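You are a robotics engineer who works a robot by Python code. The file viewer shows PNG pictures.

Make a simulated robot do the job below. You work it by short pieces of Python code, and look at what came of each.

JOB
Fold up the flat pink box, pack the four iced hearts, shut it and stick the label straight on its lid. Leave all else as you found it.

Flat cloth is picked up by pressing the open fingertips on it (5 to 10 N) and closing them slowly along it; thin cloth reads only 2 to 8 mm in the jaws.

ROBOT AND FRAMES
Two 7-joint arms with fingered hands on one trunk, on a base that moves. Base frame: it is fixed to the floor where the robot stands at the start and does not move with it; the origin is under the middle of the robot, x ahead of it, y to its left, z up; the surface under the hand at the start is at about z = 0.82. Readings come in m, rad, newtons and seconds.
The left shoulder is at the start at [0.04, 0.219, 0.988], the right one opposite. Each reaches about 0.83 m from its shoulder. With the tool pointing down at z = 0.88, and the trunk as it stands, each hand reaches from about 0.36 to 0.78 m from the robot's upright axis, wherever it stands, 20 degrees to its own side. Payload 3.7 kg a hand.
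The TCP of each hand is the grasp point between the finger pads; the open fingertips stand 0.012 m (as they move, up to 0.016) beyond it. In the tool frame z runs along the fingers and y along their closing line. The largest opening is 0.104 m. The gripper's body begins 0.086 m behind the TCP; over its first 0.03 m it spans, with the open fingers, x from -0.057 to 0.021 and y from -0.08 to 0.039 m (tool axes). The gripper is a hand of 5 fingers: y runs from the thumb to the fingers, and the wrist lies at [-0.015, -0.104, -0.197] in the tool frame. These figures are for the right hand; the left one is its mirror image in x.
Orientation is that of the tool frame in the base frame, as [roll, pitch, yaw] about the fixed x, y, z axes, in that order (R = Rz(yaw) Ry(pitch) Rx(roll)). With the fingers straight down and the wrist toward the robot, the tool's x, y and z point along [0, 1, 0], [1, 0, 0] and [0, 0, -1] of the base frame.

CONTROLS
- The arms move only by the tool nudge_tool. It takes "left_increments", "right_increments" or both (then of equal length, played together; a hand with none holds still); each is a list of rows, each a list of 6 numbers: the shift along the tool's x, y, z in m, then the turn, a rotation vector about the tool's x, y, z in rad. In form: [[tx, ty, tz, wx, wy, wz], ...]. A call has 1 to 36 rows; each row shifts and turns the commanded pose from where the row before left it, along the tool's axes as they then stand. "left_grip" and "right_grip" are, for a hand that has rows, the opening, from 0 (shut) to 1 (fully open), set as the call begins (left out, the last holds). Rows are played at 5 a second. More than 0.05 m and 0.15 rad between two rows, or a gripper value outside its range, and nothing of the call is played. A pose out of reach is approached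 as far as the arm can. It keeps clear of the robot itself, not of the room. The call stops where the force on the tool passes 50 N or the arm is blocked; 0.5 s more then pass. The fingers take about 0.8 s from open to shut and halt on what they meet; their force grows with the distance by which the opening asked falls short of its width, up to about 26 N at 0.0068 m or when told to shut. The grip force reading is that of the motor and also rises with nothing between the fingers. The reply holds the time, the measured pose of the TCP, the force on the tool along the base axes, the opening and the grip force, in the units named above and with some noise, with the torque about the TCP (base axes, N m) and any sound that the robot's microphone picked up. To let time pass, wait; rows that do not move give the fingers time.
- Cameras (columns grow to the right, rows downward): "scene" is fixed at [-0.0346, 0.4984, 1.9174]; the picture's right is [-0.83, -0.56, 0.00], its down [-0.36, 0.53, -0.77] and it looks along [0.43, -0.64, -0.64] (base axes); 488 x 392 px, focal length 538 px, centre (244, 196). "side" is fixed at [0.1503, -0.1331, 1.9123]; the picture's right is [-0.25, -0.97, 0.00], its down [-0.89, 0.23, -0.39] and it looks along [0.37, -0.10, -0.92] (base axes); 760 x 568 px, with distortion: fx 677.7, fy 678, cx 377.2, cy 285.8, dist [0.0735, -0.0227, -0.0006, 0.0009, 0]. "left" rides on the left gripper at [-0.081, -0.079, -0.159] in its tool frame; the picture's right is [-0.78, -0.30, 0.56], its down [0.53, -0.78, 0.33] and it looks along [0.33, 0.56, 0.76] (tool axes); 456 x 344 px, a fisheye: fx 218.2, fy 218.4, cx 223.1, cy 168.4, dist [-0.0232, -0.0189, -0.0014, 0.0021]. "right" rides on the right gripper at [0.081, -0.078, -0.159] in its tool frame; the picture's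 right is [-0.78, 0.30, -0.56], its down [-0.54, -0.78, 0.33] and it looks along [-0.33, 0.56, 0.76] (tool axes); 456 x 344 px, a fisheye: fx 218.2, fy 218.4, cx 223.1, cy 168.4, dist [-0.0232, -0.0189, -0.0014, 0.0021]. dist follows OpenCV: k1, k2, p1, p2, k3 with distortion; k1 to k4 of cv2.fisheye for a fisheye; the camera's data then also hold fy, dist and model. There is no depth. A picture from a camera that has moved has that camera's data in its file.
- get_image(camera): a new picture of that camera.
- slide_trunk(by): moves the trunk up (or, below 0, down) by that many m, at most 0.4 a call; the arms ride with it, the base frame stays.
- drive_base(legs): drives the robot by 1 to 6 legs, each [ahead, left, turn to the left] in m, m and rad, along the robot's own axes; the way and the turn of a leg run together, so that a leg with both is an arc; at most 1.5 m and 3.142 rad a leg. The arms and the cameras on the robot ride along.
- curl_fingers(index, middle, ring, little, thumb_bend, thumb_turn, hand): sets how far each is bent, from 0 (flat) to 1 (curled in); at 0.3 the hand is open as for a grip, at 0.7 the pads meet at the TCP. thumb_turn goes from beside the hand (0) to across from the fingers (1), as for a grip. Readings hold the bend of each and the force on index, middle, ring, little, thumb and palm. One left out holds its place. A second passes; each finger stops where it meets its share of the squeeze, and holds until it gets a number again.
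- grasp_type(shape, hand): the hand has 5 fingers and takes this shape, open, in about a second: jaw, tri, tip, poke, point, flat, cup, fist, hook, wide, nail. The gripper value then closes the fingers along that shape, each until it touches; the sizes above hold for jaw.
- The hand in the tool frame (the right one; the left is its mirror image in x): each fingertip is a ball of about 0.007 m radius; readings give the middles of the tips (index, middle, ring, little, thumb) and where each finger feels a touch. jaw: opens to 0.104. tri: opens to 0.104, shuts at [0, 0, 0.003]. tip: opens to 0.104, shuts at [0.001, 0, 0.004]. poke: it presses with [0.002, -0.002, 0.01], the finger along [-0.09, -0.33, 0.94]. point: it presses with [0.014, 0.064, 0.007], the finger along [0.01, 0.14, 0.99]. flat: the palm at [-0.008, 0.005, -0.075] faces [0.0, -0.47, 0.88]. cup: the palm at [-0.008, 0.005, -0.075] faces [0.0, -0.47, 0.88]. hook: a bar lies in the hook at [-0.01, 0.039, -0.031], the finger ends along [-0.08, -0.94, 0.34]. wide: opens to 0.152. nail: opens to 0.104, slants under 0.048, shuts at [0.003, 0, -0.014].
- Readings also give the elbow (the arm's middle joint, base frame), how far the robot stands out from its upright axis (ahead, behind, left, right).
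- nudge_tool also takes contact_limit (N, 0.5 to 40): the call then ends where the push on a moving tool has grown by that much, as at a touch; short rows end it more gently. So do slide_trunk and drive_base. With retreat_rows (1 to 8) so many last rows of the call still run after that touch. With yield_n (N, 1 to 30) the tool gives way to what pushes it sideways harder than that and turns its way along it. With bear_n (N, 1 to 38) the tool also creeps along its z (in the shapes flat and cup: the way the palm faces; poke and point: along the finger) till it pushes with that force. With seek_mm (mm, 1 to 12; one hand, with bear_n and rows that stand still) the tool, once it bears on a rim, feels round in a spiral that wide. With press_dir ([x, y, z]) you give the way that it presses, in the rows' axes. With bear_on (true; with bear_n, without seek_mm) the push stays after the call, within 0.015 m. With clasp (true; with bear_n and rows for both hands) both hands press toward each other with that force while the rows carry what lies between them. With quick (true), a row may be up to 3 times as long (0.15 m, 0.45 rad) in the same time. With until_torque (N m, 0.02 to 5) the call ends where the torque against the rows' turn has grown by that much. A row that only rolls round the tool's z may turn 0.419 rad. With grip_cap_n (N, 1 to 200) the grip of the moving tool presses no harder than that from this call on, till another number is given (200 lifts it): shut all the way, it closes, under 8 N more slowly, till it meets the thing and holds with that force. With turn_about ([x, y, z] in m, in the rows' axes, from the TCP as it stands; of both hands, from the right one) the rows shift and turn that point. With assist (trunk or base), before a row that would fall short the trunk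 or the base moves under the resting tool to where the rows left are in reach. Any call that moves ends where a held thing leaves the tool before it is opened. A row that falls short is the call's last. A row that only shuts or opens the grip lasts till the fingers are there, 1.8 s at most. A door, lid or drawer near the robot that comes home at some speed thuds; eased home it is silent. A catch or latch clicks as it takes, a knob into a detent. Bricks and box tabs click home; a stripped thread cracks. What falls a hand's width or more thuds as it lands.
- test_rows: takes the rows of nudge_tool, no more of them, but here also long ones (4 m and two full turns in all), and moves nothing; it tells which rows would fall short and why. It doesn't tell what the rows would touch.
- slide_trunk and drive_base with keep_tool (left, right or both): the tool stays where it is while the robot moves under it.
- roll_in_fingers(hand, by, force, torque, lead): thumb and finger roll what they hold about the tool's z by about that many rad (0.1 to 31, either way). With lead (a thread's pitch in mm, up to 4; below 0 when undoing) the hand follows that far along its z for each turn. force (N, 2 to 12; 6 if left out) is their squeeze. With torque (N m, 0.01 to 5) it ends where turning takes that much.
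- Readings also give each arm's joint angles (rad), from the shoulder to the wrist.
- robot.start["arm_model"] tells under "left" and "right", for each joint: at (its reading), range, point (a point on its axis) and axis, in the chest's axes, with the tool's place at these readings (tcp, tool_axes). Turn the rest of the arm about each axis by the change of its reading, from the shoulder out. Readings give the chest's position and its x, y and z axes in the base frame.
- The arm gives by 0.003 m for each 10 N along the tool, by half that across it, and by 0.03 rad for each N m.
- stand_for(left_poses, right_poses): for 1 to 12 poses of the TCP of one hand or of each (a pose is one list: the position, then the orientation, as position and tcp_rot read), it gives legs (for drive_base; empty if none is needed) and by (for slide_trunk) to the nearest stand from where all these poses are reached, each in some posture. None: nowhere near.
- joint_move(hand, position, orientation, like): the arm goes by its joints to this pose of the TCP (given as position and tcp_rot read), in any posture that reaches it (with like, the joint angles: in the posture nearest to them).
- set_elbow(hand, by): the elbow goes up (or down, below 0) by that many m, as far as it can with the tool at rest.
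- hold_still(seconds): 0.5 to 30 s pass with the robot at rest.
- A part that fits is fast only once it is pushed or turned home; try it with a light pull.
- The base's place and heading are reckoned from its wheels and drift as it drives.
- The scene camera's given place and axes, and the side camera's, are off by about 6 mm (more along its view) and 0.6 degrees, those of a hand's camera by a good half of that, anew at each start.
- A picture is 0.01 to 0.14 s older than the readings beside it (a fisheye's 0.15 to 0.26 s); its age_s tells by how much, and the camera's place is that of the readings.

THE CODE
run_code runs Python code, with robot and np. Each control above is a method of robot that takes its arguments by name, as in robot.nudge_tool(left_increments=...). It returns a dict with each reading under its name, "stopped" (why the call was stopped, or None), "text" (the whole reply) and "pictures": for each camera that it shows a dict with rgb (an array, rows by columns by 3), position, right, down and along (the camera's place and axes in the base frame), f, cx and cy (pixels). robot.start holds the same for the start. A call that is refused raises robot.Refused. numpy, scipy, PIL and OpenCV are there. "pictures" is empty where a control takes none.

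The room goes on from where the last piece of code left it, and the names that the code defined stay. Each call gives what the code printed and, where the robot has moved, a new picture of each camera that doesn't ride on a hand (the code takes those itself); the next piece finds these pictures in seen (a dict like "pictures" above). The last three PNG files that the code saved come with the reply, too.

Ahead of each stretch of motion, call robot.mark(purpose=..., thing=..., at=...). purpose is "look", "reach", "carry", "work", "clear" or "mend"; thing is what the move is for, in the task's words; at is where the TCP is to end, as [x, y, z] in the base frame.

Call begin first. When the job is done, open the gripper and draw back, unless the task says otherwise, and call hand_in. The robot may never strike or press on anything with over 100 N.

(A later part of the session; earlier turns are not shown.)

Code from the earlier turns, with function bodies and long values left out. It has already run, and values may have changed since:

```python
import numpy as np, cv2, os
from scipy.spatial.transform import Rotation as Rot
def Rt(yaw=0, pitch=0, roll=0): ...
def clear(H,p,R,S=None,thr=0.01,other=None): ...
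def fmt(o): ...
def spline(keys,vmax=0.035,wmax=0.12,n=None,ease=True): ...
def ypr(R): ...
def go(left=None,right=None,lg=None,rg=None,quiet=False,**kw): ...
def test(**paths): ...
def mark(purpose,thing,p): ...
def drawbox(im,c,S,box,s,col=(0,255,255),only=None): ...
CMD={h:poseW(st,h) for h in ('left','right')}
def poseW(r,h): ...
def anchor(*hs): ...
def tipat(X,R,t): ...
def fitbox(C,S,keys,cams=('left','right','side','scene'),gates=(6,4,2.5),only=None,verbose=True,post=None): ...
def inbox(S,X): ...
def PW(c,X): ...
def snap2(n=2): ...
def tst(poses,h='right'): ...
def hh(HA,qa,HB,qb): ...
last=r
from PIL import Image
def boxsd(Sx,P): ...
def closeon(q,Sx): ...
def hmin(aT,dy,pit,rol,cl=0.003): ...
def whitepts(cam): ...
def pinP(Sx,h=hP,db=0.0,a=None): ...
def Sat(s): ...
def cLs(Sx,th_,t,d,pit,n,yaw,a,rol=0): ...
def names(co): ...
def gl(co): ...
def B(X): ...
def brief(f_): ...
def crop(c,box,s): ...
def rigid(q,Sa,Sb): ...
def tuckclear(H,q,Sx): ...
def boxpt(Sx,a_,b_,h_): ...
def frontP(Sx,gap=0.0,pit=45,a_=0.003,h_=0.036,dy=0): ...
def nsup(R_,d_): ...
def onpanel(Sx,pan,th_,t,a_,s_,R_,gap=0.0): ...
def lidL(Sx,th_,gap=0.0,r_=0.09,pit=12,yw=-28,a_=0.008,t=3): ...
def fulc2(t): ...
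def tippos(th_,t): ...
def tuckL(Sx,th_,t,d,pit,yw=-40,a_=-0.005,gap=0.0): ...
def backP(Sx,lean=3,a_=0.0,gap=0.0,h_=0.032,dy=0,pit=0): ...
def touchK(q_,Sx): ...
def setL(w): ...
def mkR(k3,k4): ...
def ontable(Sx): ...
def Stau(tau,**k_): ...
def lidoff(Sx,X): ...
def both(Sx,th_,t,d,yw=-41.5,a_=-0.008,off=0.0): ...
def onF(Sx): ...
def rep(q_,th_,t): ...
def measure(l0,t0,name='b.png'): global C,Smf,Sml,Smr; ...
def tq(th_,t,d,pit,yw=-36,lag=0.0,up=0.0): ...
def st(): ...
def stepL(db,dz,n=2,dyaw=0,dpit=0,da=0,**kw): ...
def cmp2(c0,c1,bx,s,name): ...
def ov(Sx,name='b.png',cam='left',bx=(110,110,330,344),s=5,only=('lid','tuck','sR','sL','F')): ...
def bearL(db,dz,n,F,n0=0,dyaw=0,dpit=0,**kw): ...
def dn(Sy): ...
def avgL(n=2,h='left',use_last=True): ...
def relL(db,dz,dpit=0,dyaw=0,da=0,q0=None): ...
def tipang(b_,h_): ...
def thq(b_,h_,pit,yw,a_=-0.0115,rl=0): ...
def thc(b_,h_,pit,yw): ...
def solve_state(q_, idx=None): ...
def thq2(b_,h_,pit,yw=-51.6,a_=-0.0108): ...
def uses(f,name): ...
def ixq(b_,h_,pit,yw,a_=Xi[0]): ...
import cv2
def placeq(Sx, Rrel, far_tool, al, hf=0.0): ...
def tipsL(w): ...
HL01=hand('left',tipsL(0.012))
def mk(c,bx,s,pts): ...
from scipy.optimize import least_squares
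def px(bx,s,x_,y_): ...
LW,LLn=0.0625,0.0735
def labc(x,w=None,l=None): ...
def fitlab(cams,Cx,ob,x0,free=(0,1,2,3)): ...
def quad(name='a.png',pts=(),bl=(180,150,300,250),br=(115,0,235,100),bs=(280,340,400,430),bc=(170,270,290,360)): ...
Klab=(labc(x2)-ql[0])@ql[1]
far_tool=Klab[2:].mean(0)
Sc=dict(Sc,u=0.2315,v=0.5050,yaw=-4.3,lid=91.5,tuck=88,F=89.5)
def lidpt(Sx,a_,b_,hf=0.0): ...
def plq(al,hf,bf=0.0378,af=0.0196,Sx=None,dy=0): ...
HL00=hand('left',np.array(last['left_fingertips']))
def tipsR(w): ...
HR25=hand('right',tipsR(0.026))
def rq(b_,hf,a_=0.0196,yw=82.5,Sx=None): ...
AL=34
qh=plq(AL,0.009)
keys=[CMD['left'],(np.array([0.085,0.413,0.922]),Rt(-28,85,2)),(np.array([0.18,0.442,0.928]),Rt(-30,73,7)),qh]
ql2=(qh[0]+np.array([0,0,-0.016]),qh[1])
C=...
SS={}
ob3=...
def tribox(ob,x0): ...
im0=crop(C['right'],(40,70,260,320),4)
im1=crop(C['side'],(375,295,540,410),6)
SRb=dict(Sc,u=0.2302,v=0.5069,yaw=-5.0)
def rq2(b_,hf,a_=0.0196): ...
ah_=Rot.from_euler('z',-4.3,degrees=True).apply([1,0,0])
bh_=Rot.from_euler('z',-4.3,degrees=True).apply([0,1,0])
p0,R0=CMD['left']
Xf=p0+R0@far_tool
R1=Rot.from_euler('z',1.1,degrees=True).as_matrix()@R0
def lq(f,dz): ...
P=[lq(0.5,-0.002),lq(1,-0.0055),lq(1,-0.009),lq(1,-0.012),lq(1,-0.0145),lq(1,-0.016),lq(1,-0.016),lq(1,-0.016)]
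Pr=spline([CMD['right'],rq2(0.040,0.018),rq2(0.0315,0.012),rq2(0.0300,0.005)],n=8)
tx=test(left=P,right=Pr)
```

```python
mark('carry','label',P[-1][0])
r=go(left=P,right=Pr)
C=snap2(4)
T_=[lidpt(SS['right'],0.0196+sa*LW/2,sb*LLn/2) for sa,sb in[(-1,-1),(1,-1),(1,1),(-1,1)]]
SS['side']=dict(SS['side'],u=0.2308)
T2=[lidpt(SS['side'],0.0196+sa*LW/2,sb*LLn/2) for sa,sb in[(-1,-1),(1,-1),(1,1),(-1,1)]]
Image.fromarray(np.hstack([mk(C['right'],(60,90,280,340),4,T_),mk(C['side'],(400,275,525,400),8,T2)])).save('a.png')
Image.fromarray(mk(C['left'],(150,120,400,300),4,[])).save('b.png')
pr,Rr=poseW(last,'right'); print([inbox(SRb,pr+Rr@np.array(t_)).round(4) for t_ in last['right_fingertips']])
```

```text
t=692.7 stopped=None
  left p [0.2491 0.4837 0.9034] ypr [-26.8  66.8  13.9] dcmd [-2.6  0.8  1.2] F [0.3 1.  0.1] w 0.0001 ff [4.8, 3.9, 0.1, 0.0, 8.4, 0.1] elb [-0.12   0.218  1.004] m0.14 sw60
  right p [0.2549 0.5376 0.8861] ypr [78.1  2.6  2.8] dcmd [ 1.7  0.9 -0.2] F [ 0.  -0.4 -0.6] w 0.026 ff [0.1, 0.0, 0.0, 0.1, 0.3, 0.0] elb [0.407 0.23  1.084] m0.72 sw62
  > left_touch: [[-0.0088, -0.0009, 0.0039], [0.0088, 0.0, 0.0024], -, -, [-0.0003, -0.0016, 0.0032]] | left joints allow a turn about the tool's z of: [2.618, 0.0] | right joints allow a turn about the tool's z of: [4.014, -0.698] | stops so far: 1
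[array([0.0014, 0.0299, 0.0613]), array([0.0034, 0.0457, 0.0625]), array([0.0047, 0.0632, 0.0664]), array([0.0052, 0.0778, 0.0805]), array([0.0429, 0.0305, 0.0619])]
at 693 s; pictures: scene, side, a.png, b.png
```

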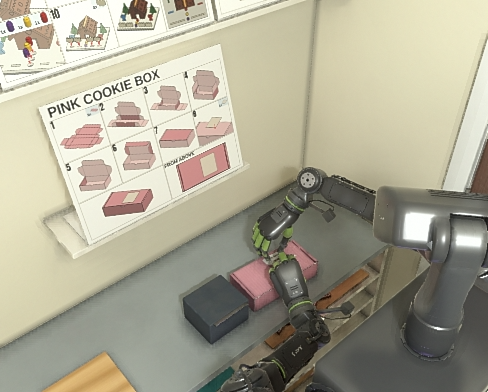

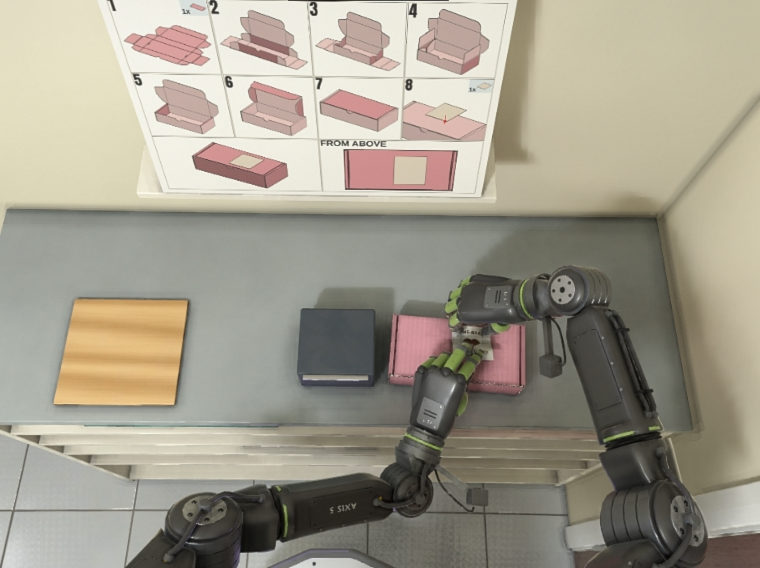

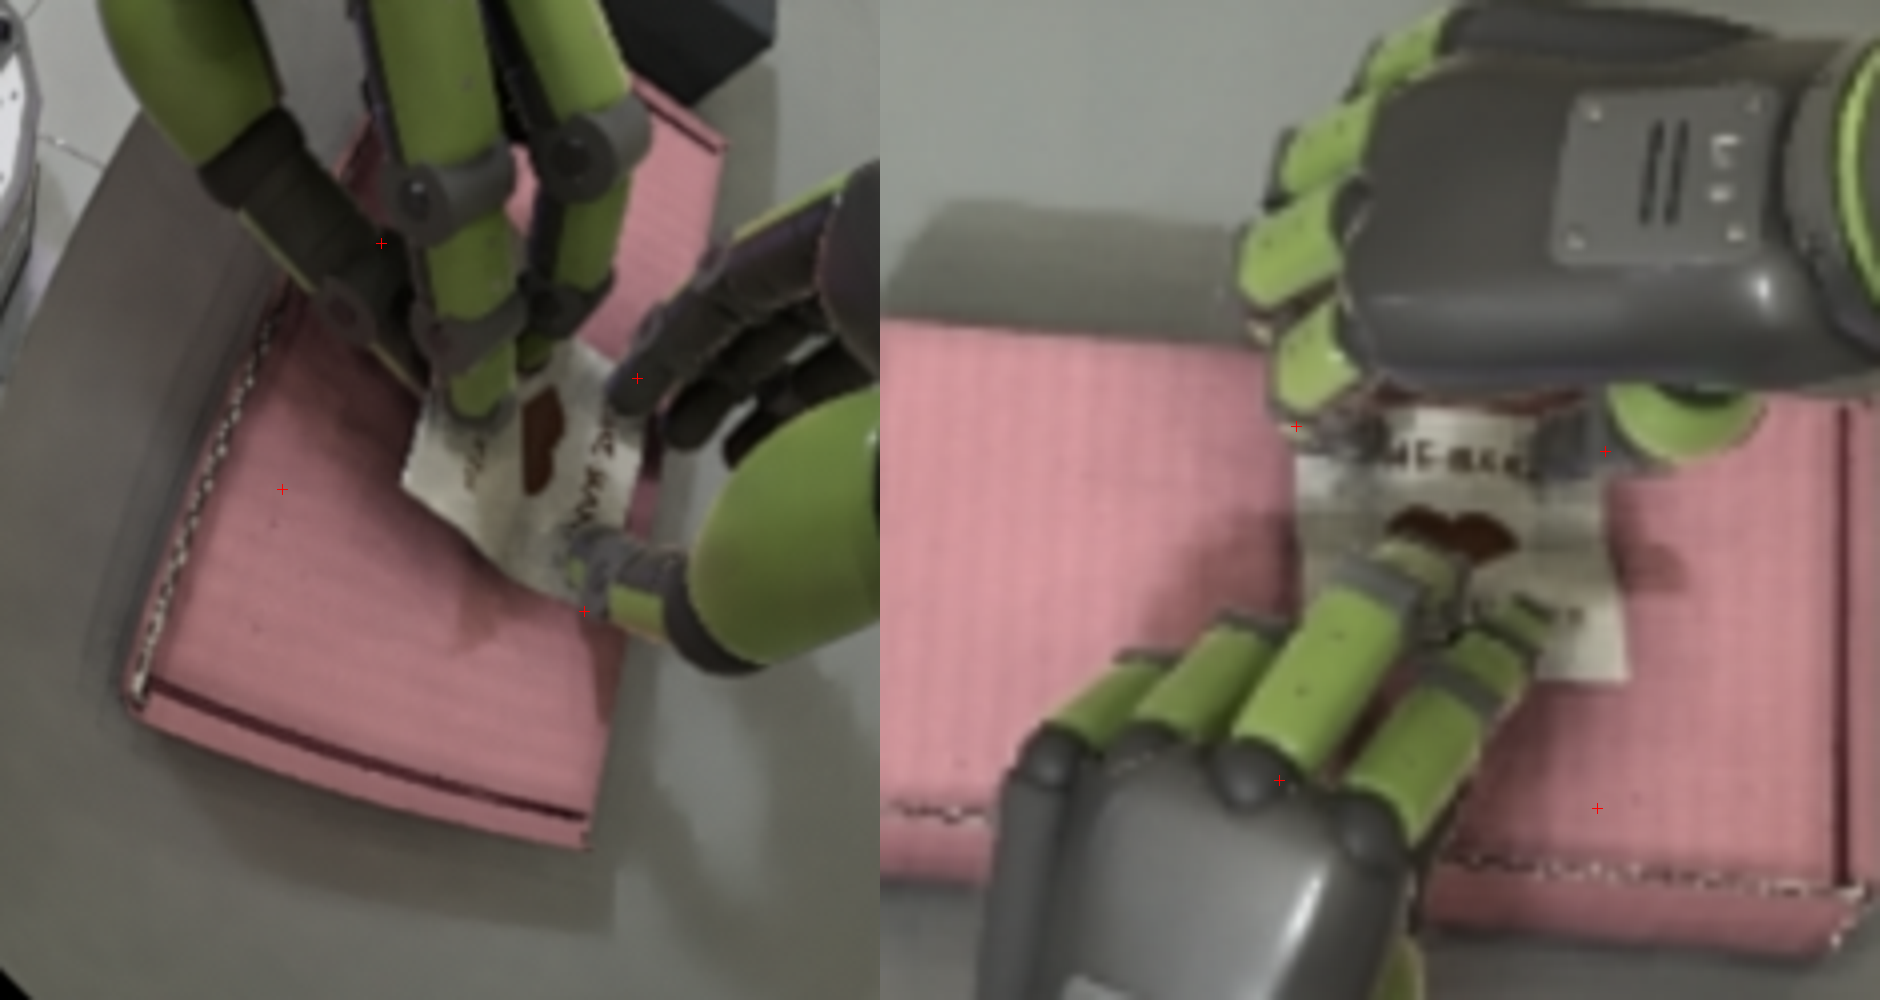

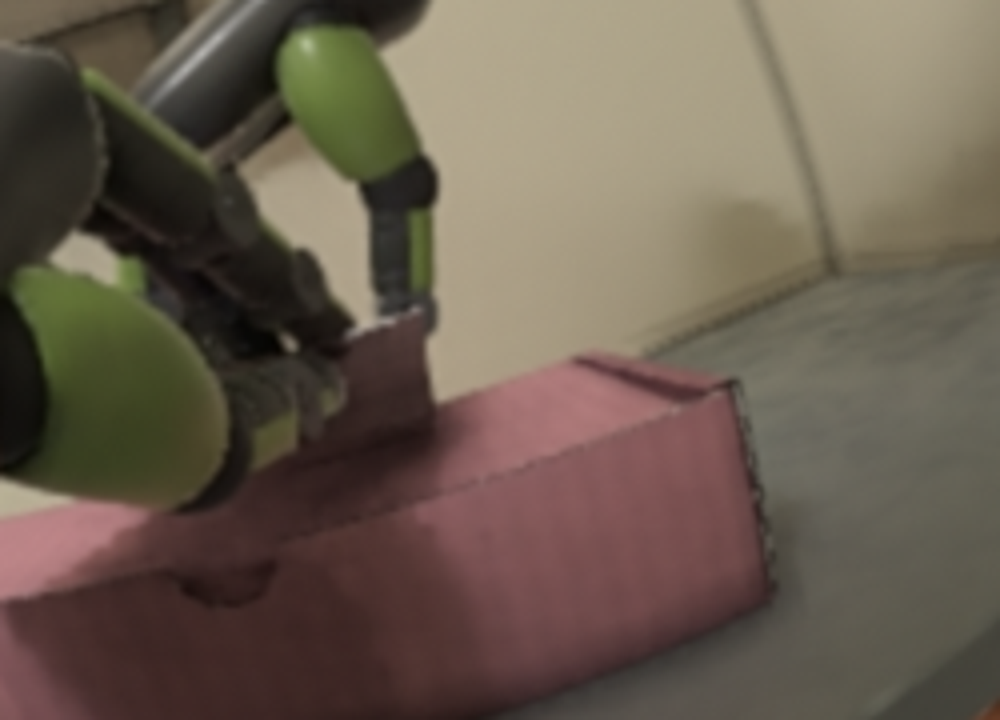

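```python
p0,R0=CMD['left']; pr,Rr=CMD['right']
P=[(p0-bh_*d_+ah_*e_,R0) for d_,e_ in[(0.002,0.0003),(0.0038,0.0006)]]; P+=[P[-1]]*5
Pr=[(pr+np.array([-0.0012,0,-z_]),Rr) for z_ in(0.0,0.0005,0.002,0.0038,0.0055,0.007,0.0085)]
print(test(left=P,right=Pr))
mark('work','label',Pr[-2][0])
r=go(left=P,right=Pr,contact_limit=6)
C=snap2(4)
def labpics():
    T_=[lidpt(SS['right'],0.0196+sa*LW/2,sb*LLn/2) for sa,sb in[(-1,-1),(1,-1),(1,1),(-1,1)]]
    T2=[lidpt(SS['side'],0.0196+sa*LW/2,sb*LLn/2) for sa,sb in[(-1,-1),(1,-1),(1,1),(-1,1)]]
    Image.fromarray(np.hstack([mk(C['right'],(60,90,280,340),4,T_),mk(C['side'],(400,275,525,400),8,T2)])).save('a.png')
    Image.fromarray(mk(C['left'],(150,120,400,300),4,[])).save('b.png')
    pr,Rr=poseW(last,'right'); print([inbox(SRb,pr+Rr@np.array(t_)).round(4) for t_ in last['right_fingertips']])
labpics()
```

```text
test: every row is in reach
left fingertips at the last pose, as now bent (base frame): [[0.403, -0.372, 0.905], [0.414, -0.359, 0.903], [0.377, -0.3, 0.916], [0.381, -0.288, 0.914], [0.403, -0.364, 0.895]]
right fingertips at the last pose, as now bent (base frame): [[0.461, -0.358, 0.874], [0.476, -0.366, 0.875], [0.492, -0.372, 0.879], [0.505, -0.378, 0.892], [0.448, -0.398, 0.873]]
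None
t=694.3 stopped=stopped in row 6 (right hand): the force on the tool changed by as much as was asked; the commanded pose now lies on the row's line, as far along as the tool got
  left p [0.2506 0.4813 0.9005] ypr [-26.8  66.8  13.9] dcmd [-1.4  2.3 -1.7] F [-0.3  0.3 -1.2] w 0.0001 ff [4.8, 3.5, 0.0, 0.0, 8.6, 0.0] elb [-0.122  0.218  1.   ] m0.14 sw60
  right p [0.2533 0.5363 0.886 ] ypr [78.   2.4  2.8] dcmd [ 1.2 -0.4  8.2] F [-0.4 -0.4  2.5] w 0.023 ff [0.0, 0.0, 0.0, 0.0, 2.1, 0.0] elb [0.406 0.23  1.088] m0.71 sw61
  > left_touch: [[-0.0092, -0.0013, 0.0042], [0.0092, -0.0001, 0.0031], -, -, [-0.0002, -0.0006, 0.0028]] | right_touch: [-, -, -, -, [0.003, -0.0255, 0.0125]] | left joints allow a turn about the tool's z of: [2.443, 0.0] | right joints allow a turn about the tool's z of: [4.014, -0.873] | stops so far: 1 | stopped in row 6 (right hand): the force on the tool changed by as much as was asked; the commanded pose now lies on the row's line, as far along as the tool got
[array([-0.0002,  0.0285,  0.0612]), array([0.0019, 0.0443, 0.0624]), array([0.0033, 0.0618, 0.0662]), array([0.0037, 0.0764, 0.0803]), array([0.0404, 0.029 , 0.0603])]
at 694 s; pictures: scene, side, a.png, b.png
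```

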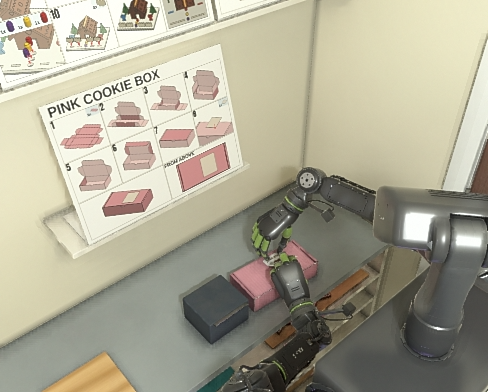

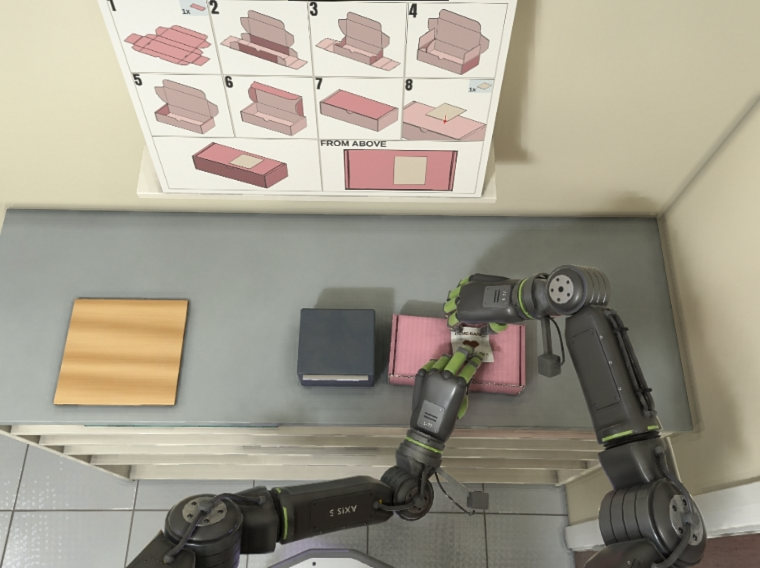

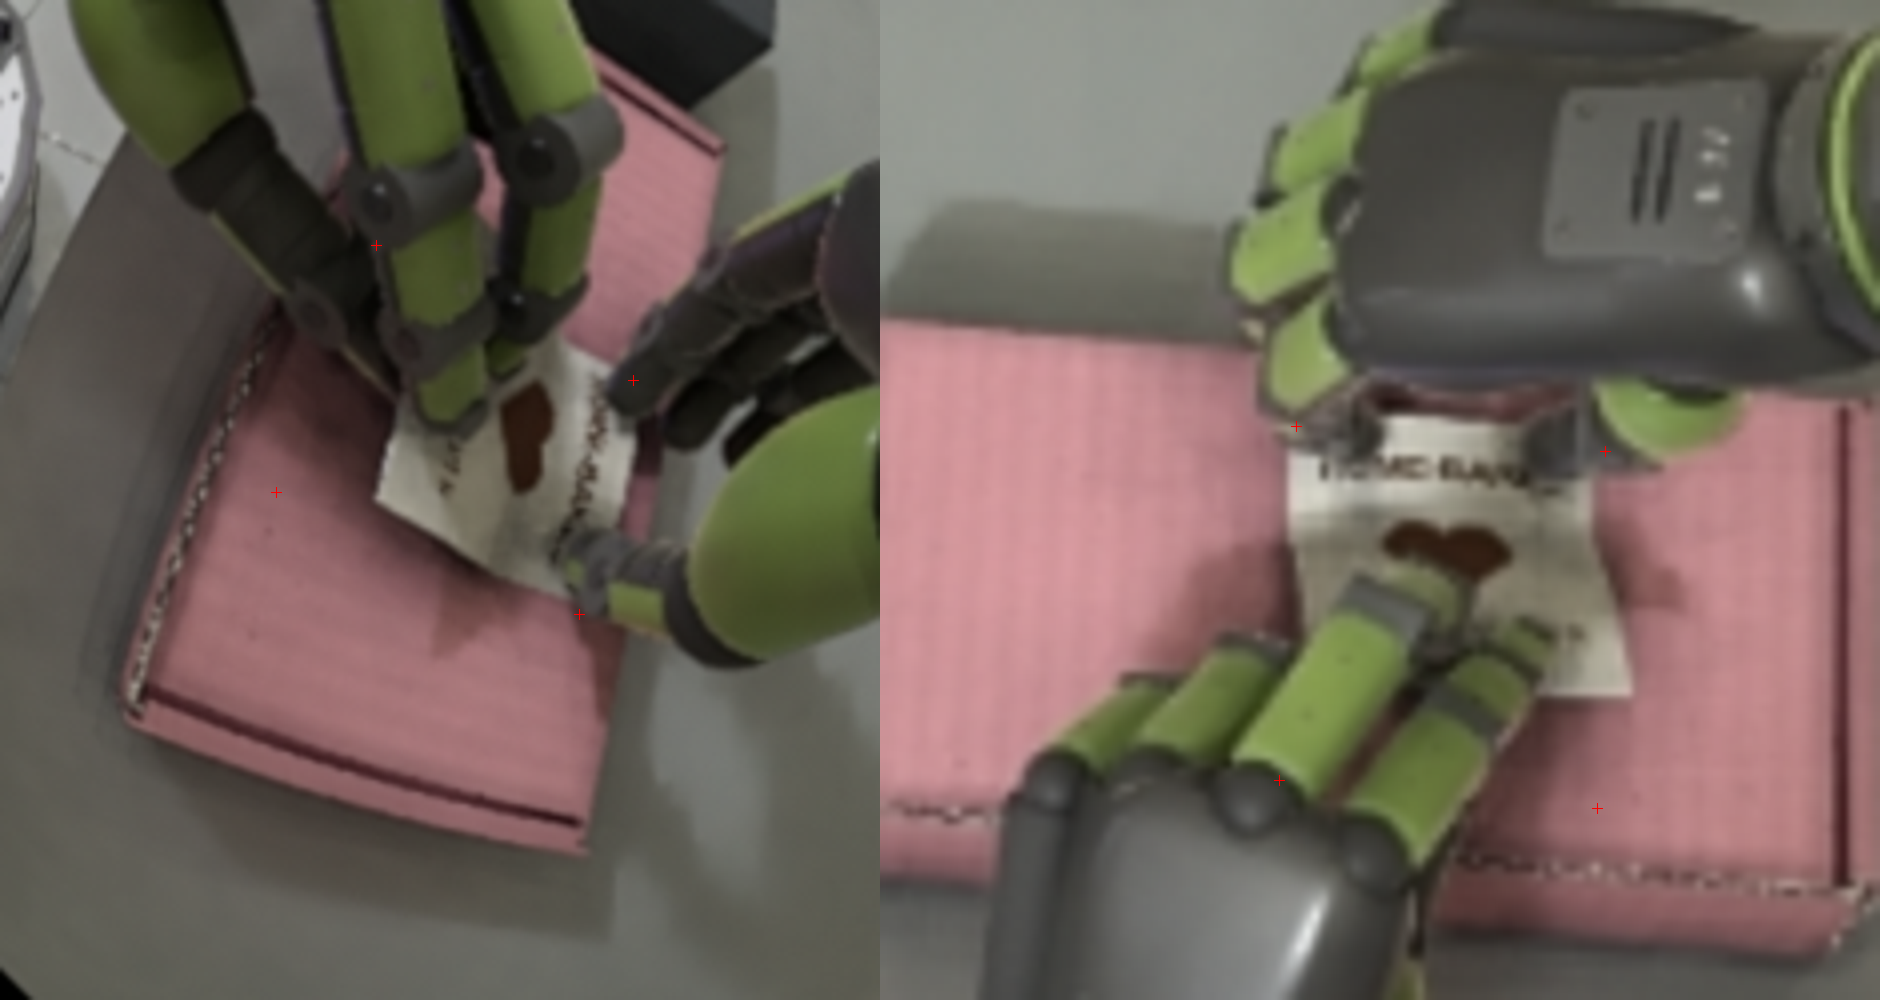

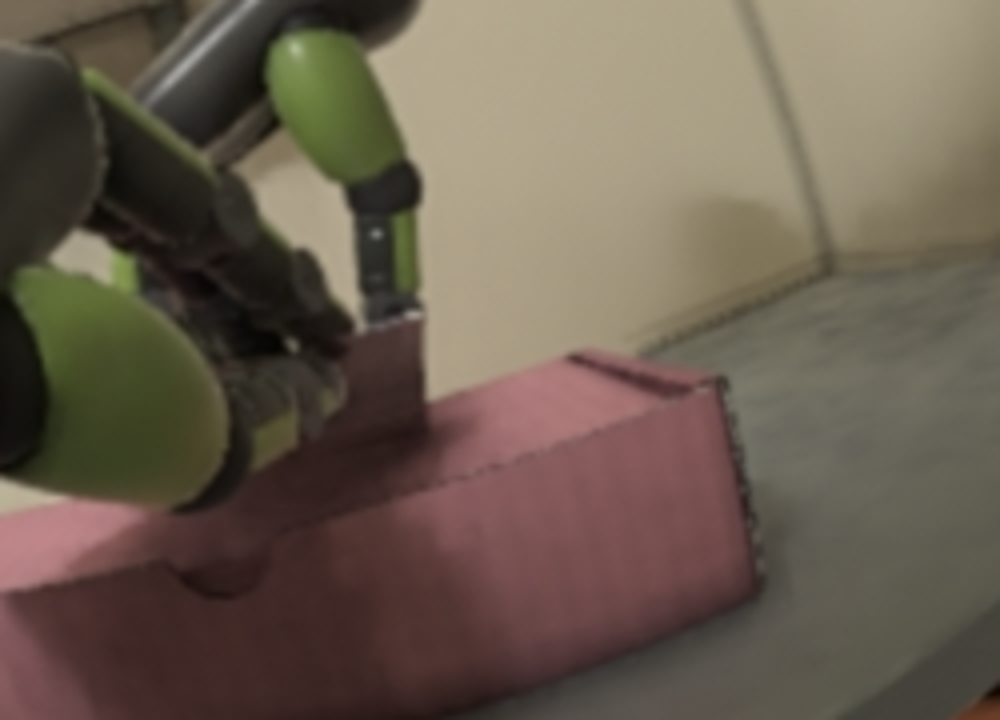

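```python
C=snap2(8)
def boxortho(cam,Sx,h_=0.0505,a0=-0.035,a1=0.115,b0=-0.06,b1=0.06,res=0.00015):
    aa,bb=np.meshgrid(np.arange(a0,a1,res),np.arange(b1,b0,-res))
    R_=Rot.from_euler('z',Sx['yaw'],degrees=True).as_matrix()
    hh_=h_-(0.0515-bb)*np.tan(np.radians(1.5))
    X=np.stack([aa,bb,hh_],-1).reshape(-1,3)@R_.T+[Sx['u'],Sx['v'],Sx['z']]
    uv=np.array(PW(C[cam],X)).reshape(aa.shape+(2,)).astype(np.float32)
    src=C[cam]['rgb'] if isinstance(C[cam],dict) else C[cam].rgb
    im=cv2.remap(np.clip(src,0,255).astype(np.uint8),uv[...,0],uv[...,1],cv2.INTER_CUBIC)
    f=lambda a_,b_:(int(round((a_-a0)/res)),int(round((b1-b_)/res)))
    cv2.rectangle(im,f(0.0196-LW/2,LLn/2),f(0.0196+LW/2,-LLn/2),(0,255,255),1)
    cv2.rectangle(im,f(-0.1063,0.0523),f(0.1063,-0.0523),(0,255,0),1)
    return im
SS['right']=fitbox(C,SS['right'],['u','v','yaw'],('right',),gates=(3,2,1.5),verbose=False); print({k_:round(float(SS['right'][k_]),4) for k_ in('u','v','yaw')})
Image.fromarray(np.hstack([boxortho('right',SS['right']),boxortho('side',SS['side'])])).save('a.png')
```

```text
{'u': 0.2317, 'v': 0.5069, 'yaw': -5.2}
at 694 s; pictures: none, as the robot has not moved
```

```python
Image.fromarray(np.hstack([boxortho('right',SS['right'],res=0.00017),boxortho('side',SS['side'],res=0.00017)])).save('a.png')
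```

```text
at 694 s; pictures: a.png
```

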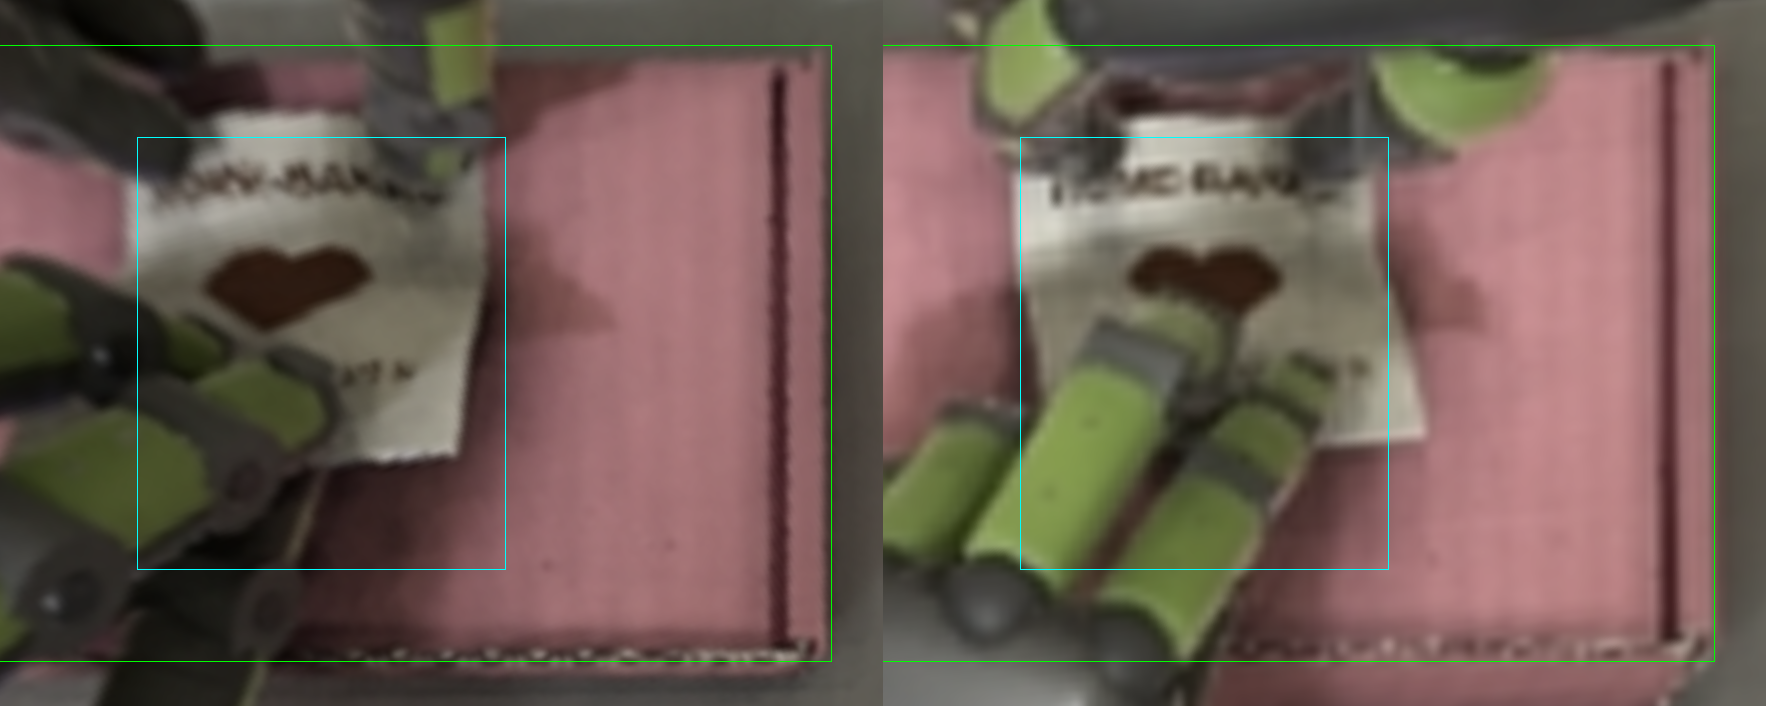

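```python
anchor('right')
pr,Rr=poseW(last,'right'); NR=np.array([0.003,-0.0255,0.0125]); piv=pr+Rr@NR
p0,R0=CMD['left']
def rotq(q_,c_,deg):
    Rz_=Rot.from_euler('z',deg,degrees=True).as_matrix(); return (c_+Rz_@(q_[0]-c_),Rz_@q_[1])
P=[rotq((p0,R0),piv,-1.1),rotq((p0,R0),piv,-2.2)]; P+=[P[-1]]*4
y_,p_,r_=ypr(CMD['right'][1]); Xn=CMD['right'][0]+CMD['right'][1]@NR
Pr=[CMD['right']]*3+[tipat(Xn+[0,0,-d_],Rt(y_,p_-e_,r_),NR) for e_,d_ in[(1.3,0.0002),(2.6,0.0005),(3.5,0.0008)]]
test(left=P,right=Pr)
mark('work','label',P[-1][0])
r=go(left=P,right=Pr)
C=snap2(6)
SS['right']=fitbox(C,SS['right'],['u','v','yaw'],('right',),gates=(3,2,1.5),verbose=False); print({k_:round(float(SS['right'][k_]),4) for k_ in('u','v','yaw')})
Image.fromarray(np.hstack([boxortho('right',SS['right'],res=0.00017),boxortho('side',SS['side'],res=0.00017)])).save('a.png')
```

```text
test: every row is in reach
left fingertips at the last pose, as now bent (base frame): [[0.405, -0.37, 0.905], [0.415, -0.358, 0.902], [0.381, -0.297, 0.915], [0.386, -0.286, 0.913], [0.404, -0.362, 0.894]]
right fingertips at the last pose, as now bent (base frame): [[0.461, -0.358, 0.879], [0.477, -0.365, 0.879], [0.492, -0.372, 0.883], [0.506, -0.376, 0.897], [0.449, -0.397, 0.88]]
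t=696.0 stopped=None
  left p [0.2477 0.4821 0.8996] ypr [-29.   66.6  13.9] dcmd [-1.1 -0.2 -0.9] F [-0.3  1.6 -1.5] w 0.0001 ff [4.7, 3.3, 0.1, 0.0, 8.5, 0.0] elb [-0.133  0.214  1.   ] m0.17 sw57
  right p [0.2516 0.5371 0.8845] ypr [78.4 -1.1  2.9] dcmd [-0.9  0.4  1.6] F [ 0.4 -1.   2.9] w 0.026 ff [2.8, 0.0, 0.1, 0.0, 0.0, 0.0] elb [0.402 0.235 1.091] m0.71 sw62
  > left_touch: [[-0.0086, -0.0013, 0.0035], [0.0085, 0.0003, 0.0031], -, -, [0.0004, -0.001, 0.0024]] | right_touch: [[0.0089, 0.0196, 0.0113], -, -, -, -] | left joints allow a turn about the tool's z of: [3.665, 0.0] | right joints allow a turn about the tool's z of: [2.793, -0.873] | stops so far: 1
{'u': 0.2313, 'v': 0.5071, 'yaw': -4.8}
at 696 s; pictures: scene, side, a.png
```

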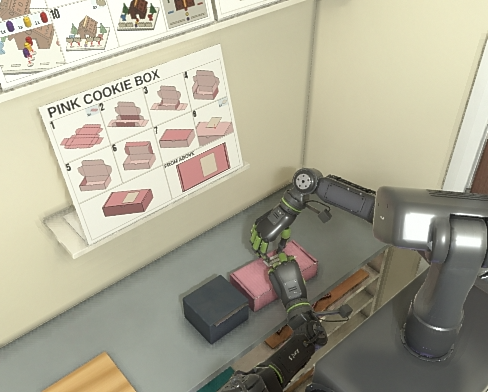

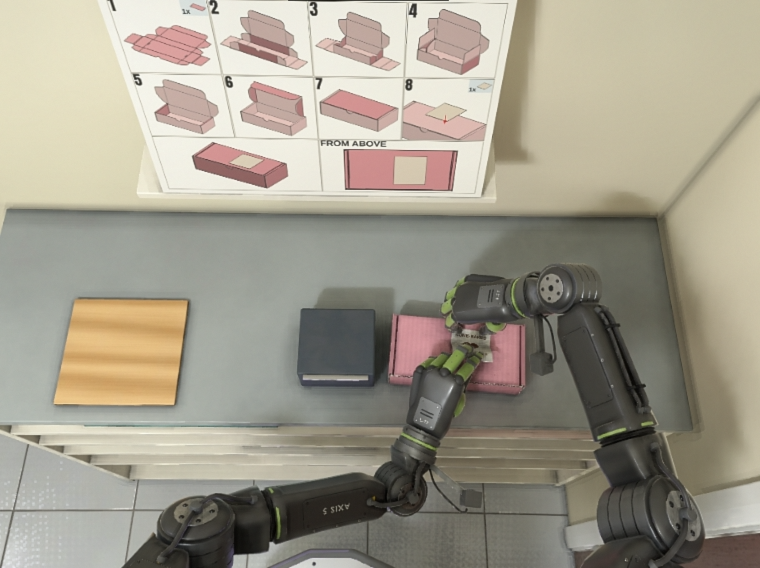

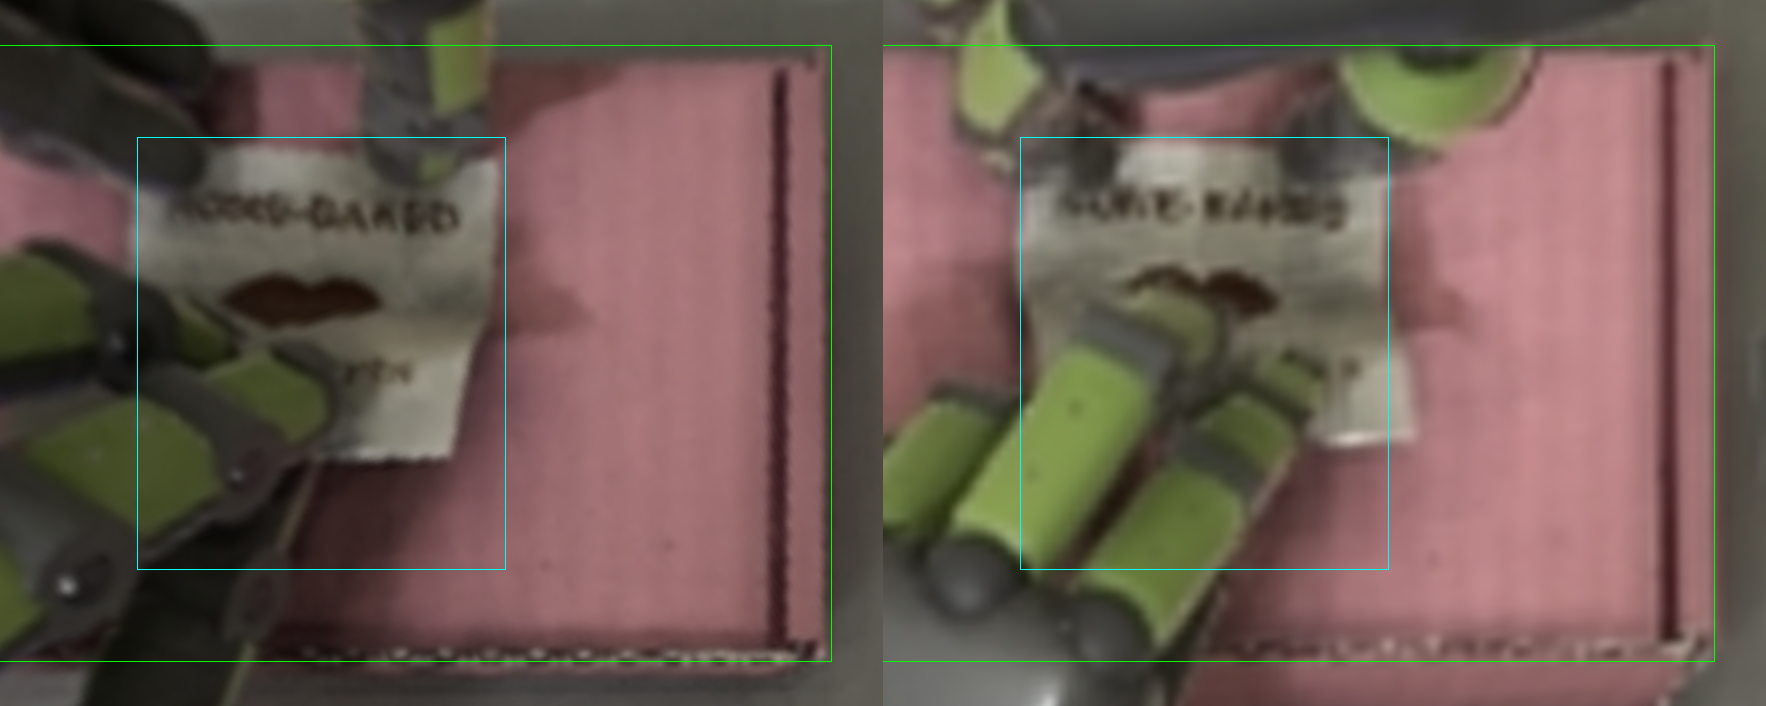

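```python
p0,R0=CMD['left']; y_,p_,r_=ypr(R0)
keys=[(p0,R0),(p0-bh_*0.012+[0,0,0.001],R0),(p0-bh_*0.035-ah_*0.008+[0,0,0.004],Rt(y_-2,p_-1,r_-2)),(p0-bh_*0.075-ah_*0.04+[0,0,0.018],Rt(y_-4,p_-3,r_-8))]
P=[(p0,R0)]+spline(keys,vmax=0.012,wmax=0.06)
tx=tst(P,'left').split('left fingertips')[0]; print(len(P),tx)
print([fmt(clear(HL01,*q_,Sc,0.006)) for q_ in P])
if tx.startswith('every'):
    mark('clear','label',P[-1][0])
    r=go(left=P,lg=0.11)
    C=snap2(6)
    SS['right']=fitbox(C,SS['right'],['u','v','yaw'],('right',),gates=(3,2,1.5),verbose=False); print({k_:round(float(SS['right'][k_]),4) for k_ in('u','v','yaw')})
    Image.fromarray(np.hstack([boxortho('right',SS['right'],res=0.00017),boxortho('side',SS['side'],res=0.00017)])).save('a.png')
    Image.fromarray(np.hstack([crop(C['left'],(170,110,400,290),4),crop(C['right'],(70,130,290,310),4)])).save('b.png')
```

```text
10 every row is in reach

['', '', '', '', '', '', '', '', '', '']
t=699.1 stopped=None
  left p [0.2024 0.4089 0.9196] ypr [-32.8  63.8   6. ] dcmd [-0.9 -1.7  1.1] F [-0.1  0.6 -0.2] w 0.0131 ff [0.0, 0.0, 0.1, 0.1, 0.7, 0.0] elb [-0.219  0.203  0.969] m0.46 sw51
  right p [0.252  0.5364 0.8832] ypr [78.2 -1.   2.9] dcmd [-0.6 -0.2  0.3] F [-1.3 -0.   1.7] w 0.0261 ff [2.9, 0.0, 0.0, 0.0, 0.0, 0.0] elb [0.402 0.233 1.09 ] m0.71 sw62
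  > left_touch: [-, -, -, -, [0.0002, -0.0081, 0.0025]] | right_touch: [[0.0094, 0.0213, 0.0116], -, -, -, -] | left joints allow a turn about the tool's z of: [2.443, -0.698] | stops so far: 1
{'u': 0.2306, 'v': 0.5059, 'yaw': -5.4}
at 699 s; pictures: scene, side, a.png, b.png
```

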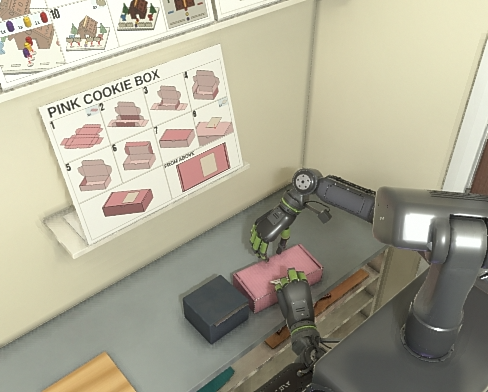

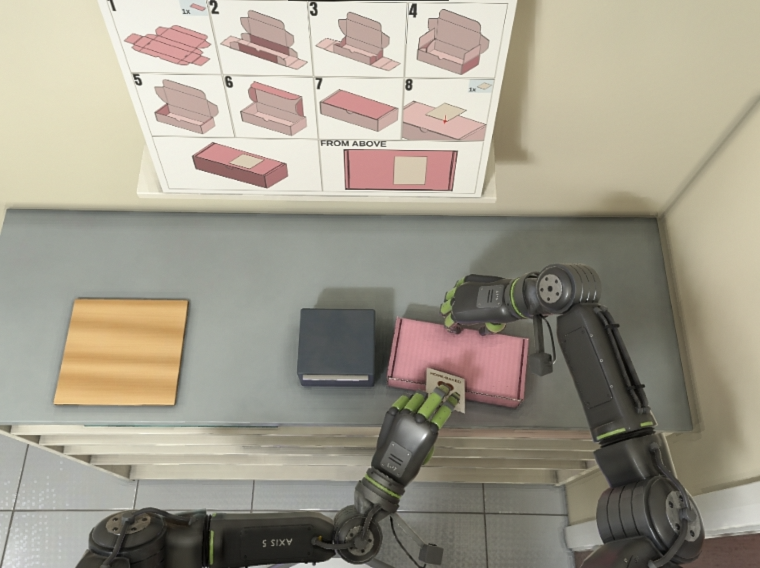

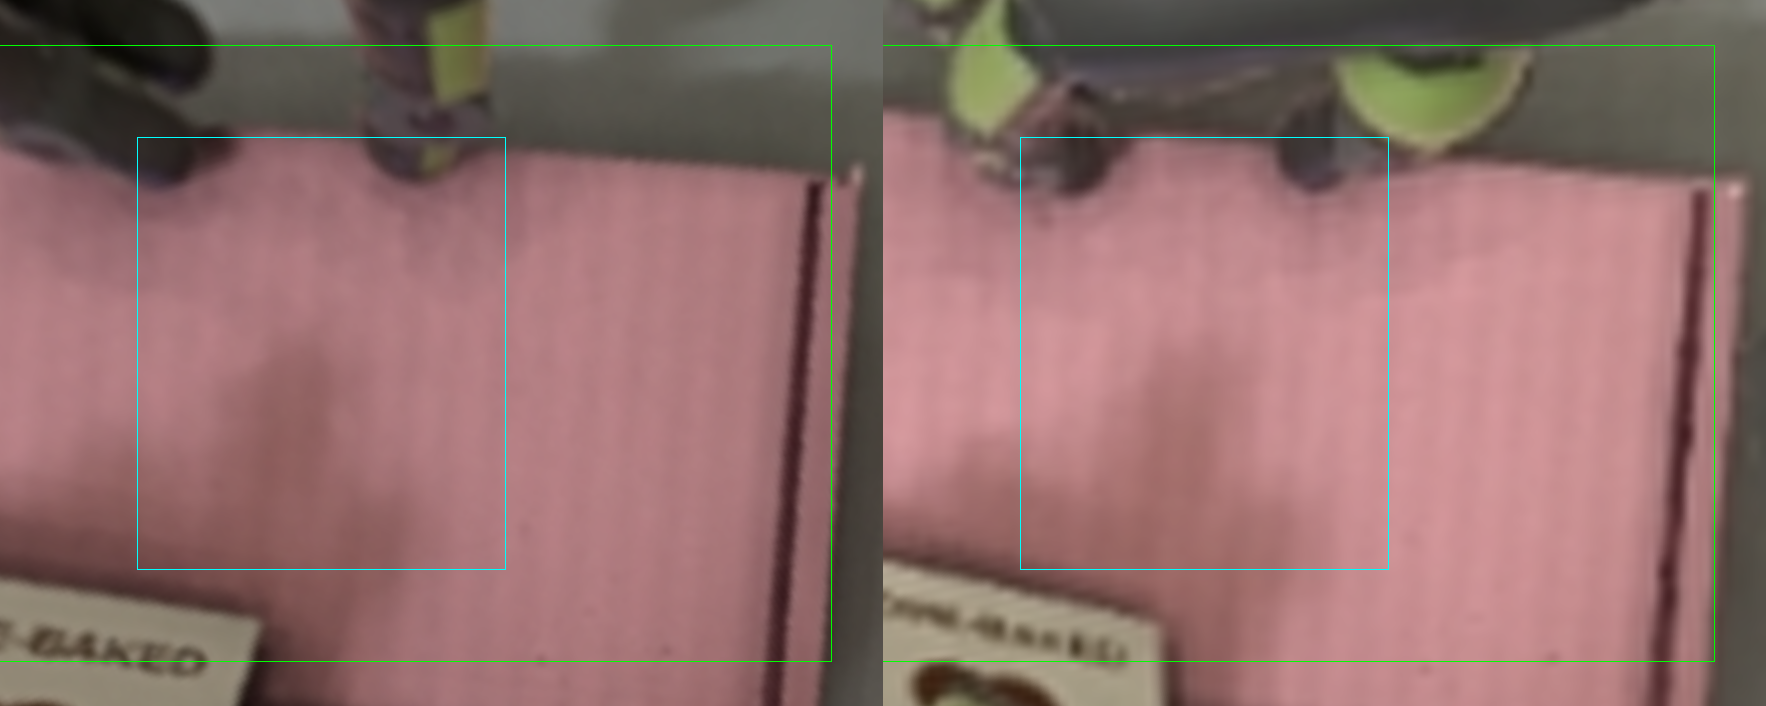

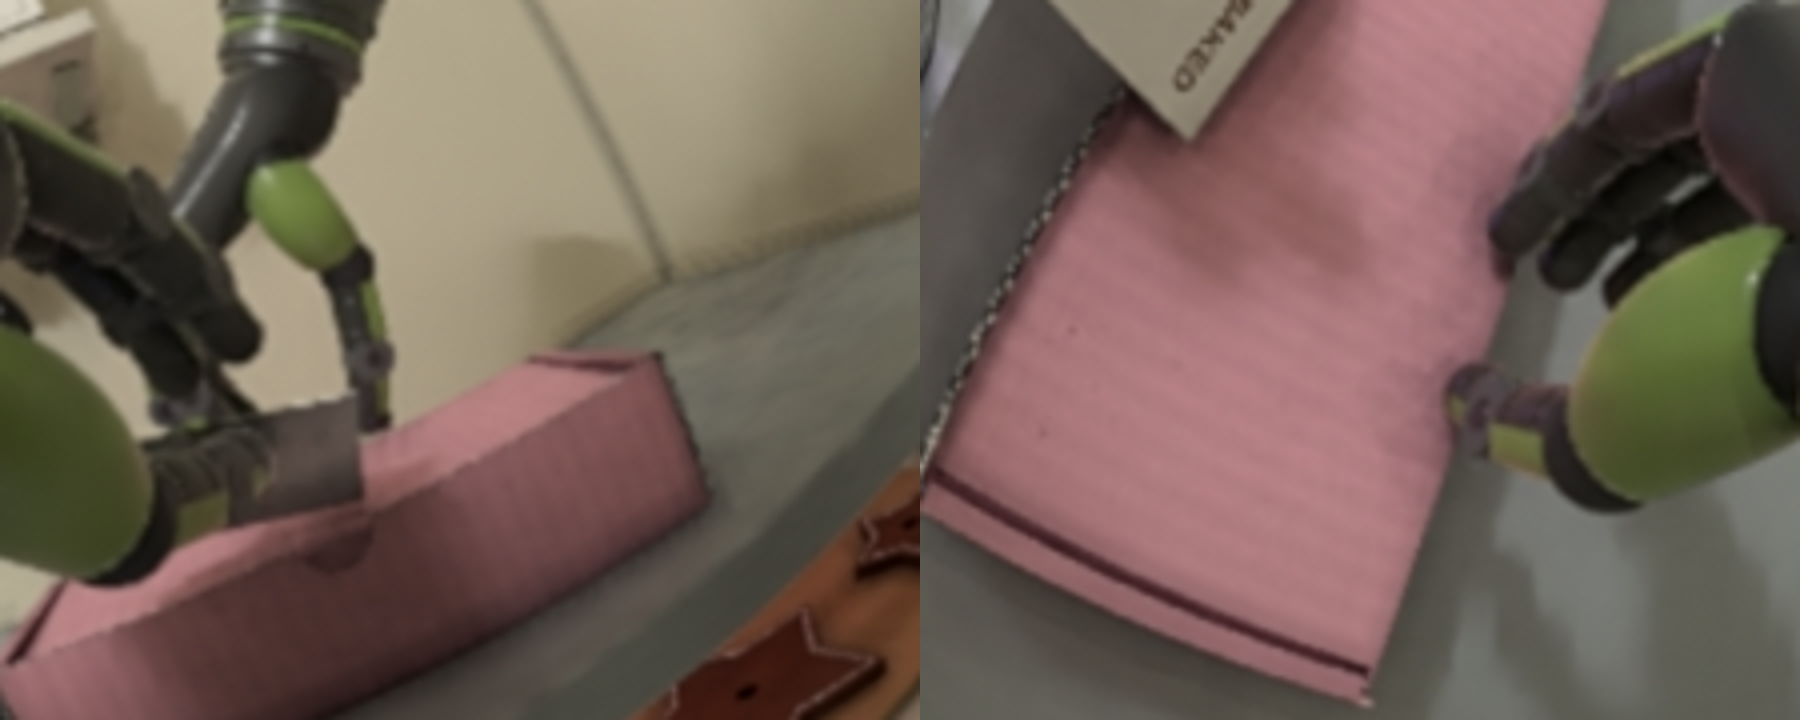

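```python
for cam,s0 in [('right',dict(Sc,u=0.2315,v=0.4915,yaw=-8.3)),('side',dict(Sc,u=0.2315,v=0.4885,yaw=-7.5))]:
    SS[cam]=fitbox(C,s0,['u','v','yaw'],(cam,),gates=(5,3,2,1.5),verbose=False); print(cam,{k_:round(float(SS[cam][k_]),4) for k_ in('u','v','yaw')})
ql=poseW(last,'left'); K_=ql[0]+(Klab+[0,-0.007,0])@ql[1].T
a_=mk(C['left'],(190,170,290,260),9,list(K_)); b_=mk(C['right'],(70,80,170,170),9,list(K_)); c_=mk(C['side'],(395,350,495,420),9,list(K_)); d_=mk(C['scene'],(235,245,335,315),9,list(K_))
Image.fromarray(np.vstack([np.hstack([a_,b_]),np.hstack([c_,d_])])).save('a.png')
im0=crop(C['right'],(40,70,260,320),4); drawbox(im0,C['right'],SS['right'],(40,70,260,320),4,only=('lid','sR','sL','F'))
im1=crop(C['side'],(375,295,540,420),6); drawbox(im1,C['side'],SS['side'],(375,295,540,420),6,only=('lid','sR','sL','F'))
cv=np.zeros((1000,880+990,3),np.uint8); cv[:,:880]=im0; cv[:750,880:]=im1; Image.fromarray(cv).save('b.png')
print(np.round(last['left_fingertips'],4),last['left_bend'])
```

```text
right {'u': 0.2318, 'v': 0.4943, 'yaw': -10.1}
side {'u': 0.2333, 'v': 0.4899, 'yaw': -9.2}
[[-0.0095  0.0132  0.0044]
 [ 0.0083  0.0121  0.0034]
 [ 0.0247 -0.0075 -0.0557]
 [ 0.0364 -0.0082 -0.0624]
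 [ 0.0011 -0.015   0.0032]] [0.65, 0.66, 0.95, 0.96, 0.64, 1.0]
at 699 s; pictures: a.png, b.png
```

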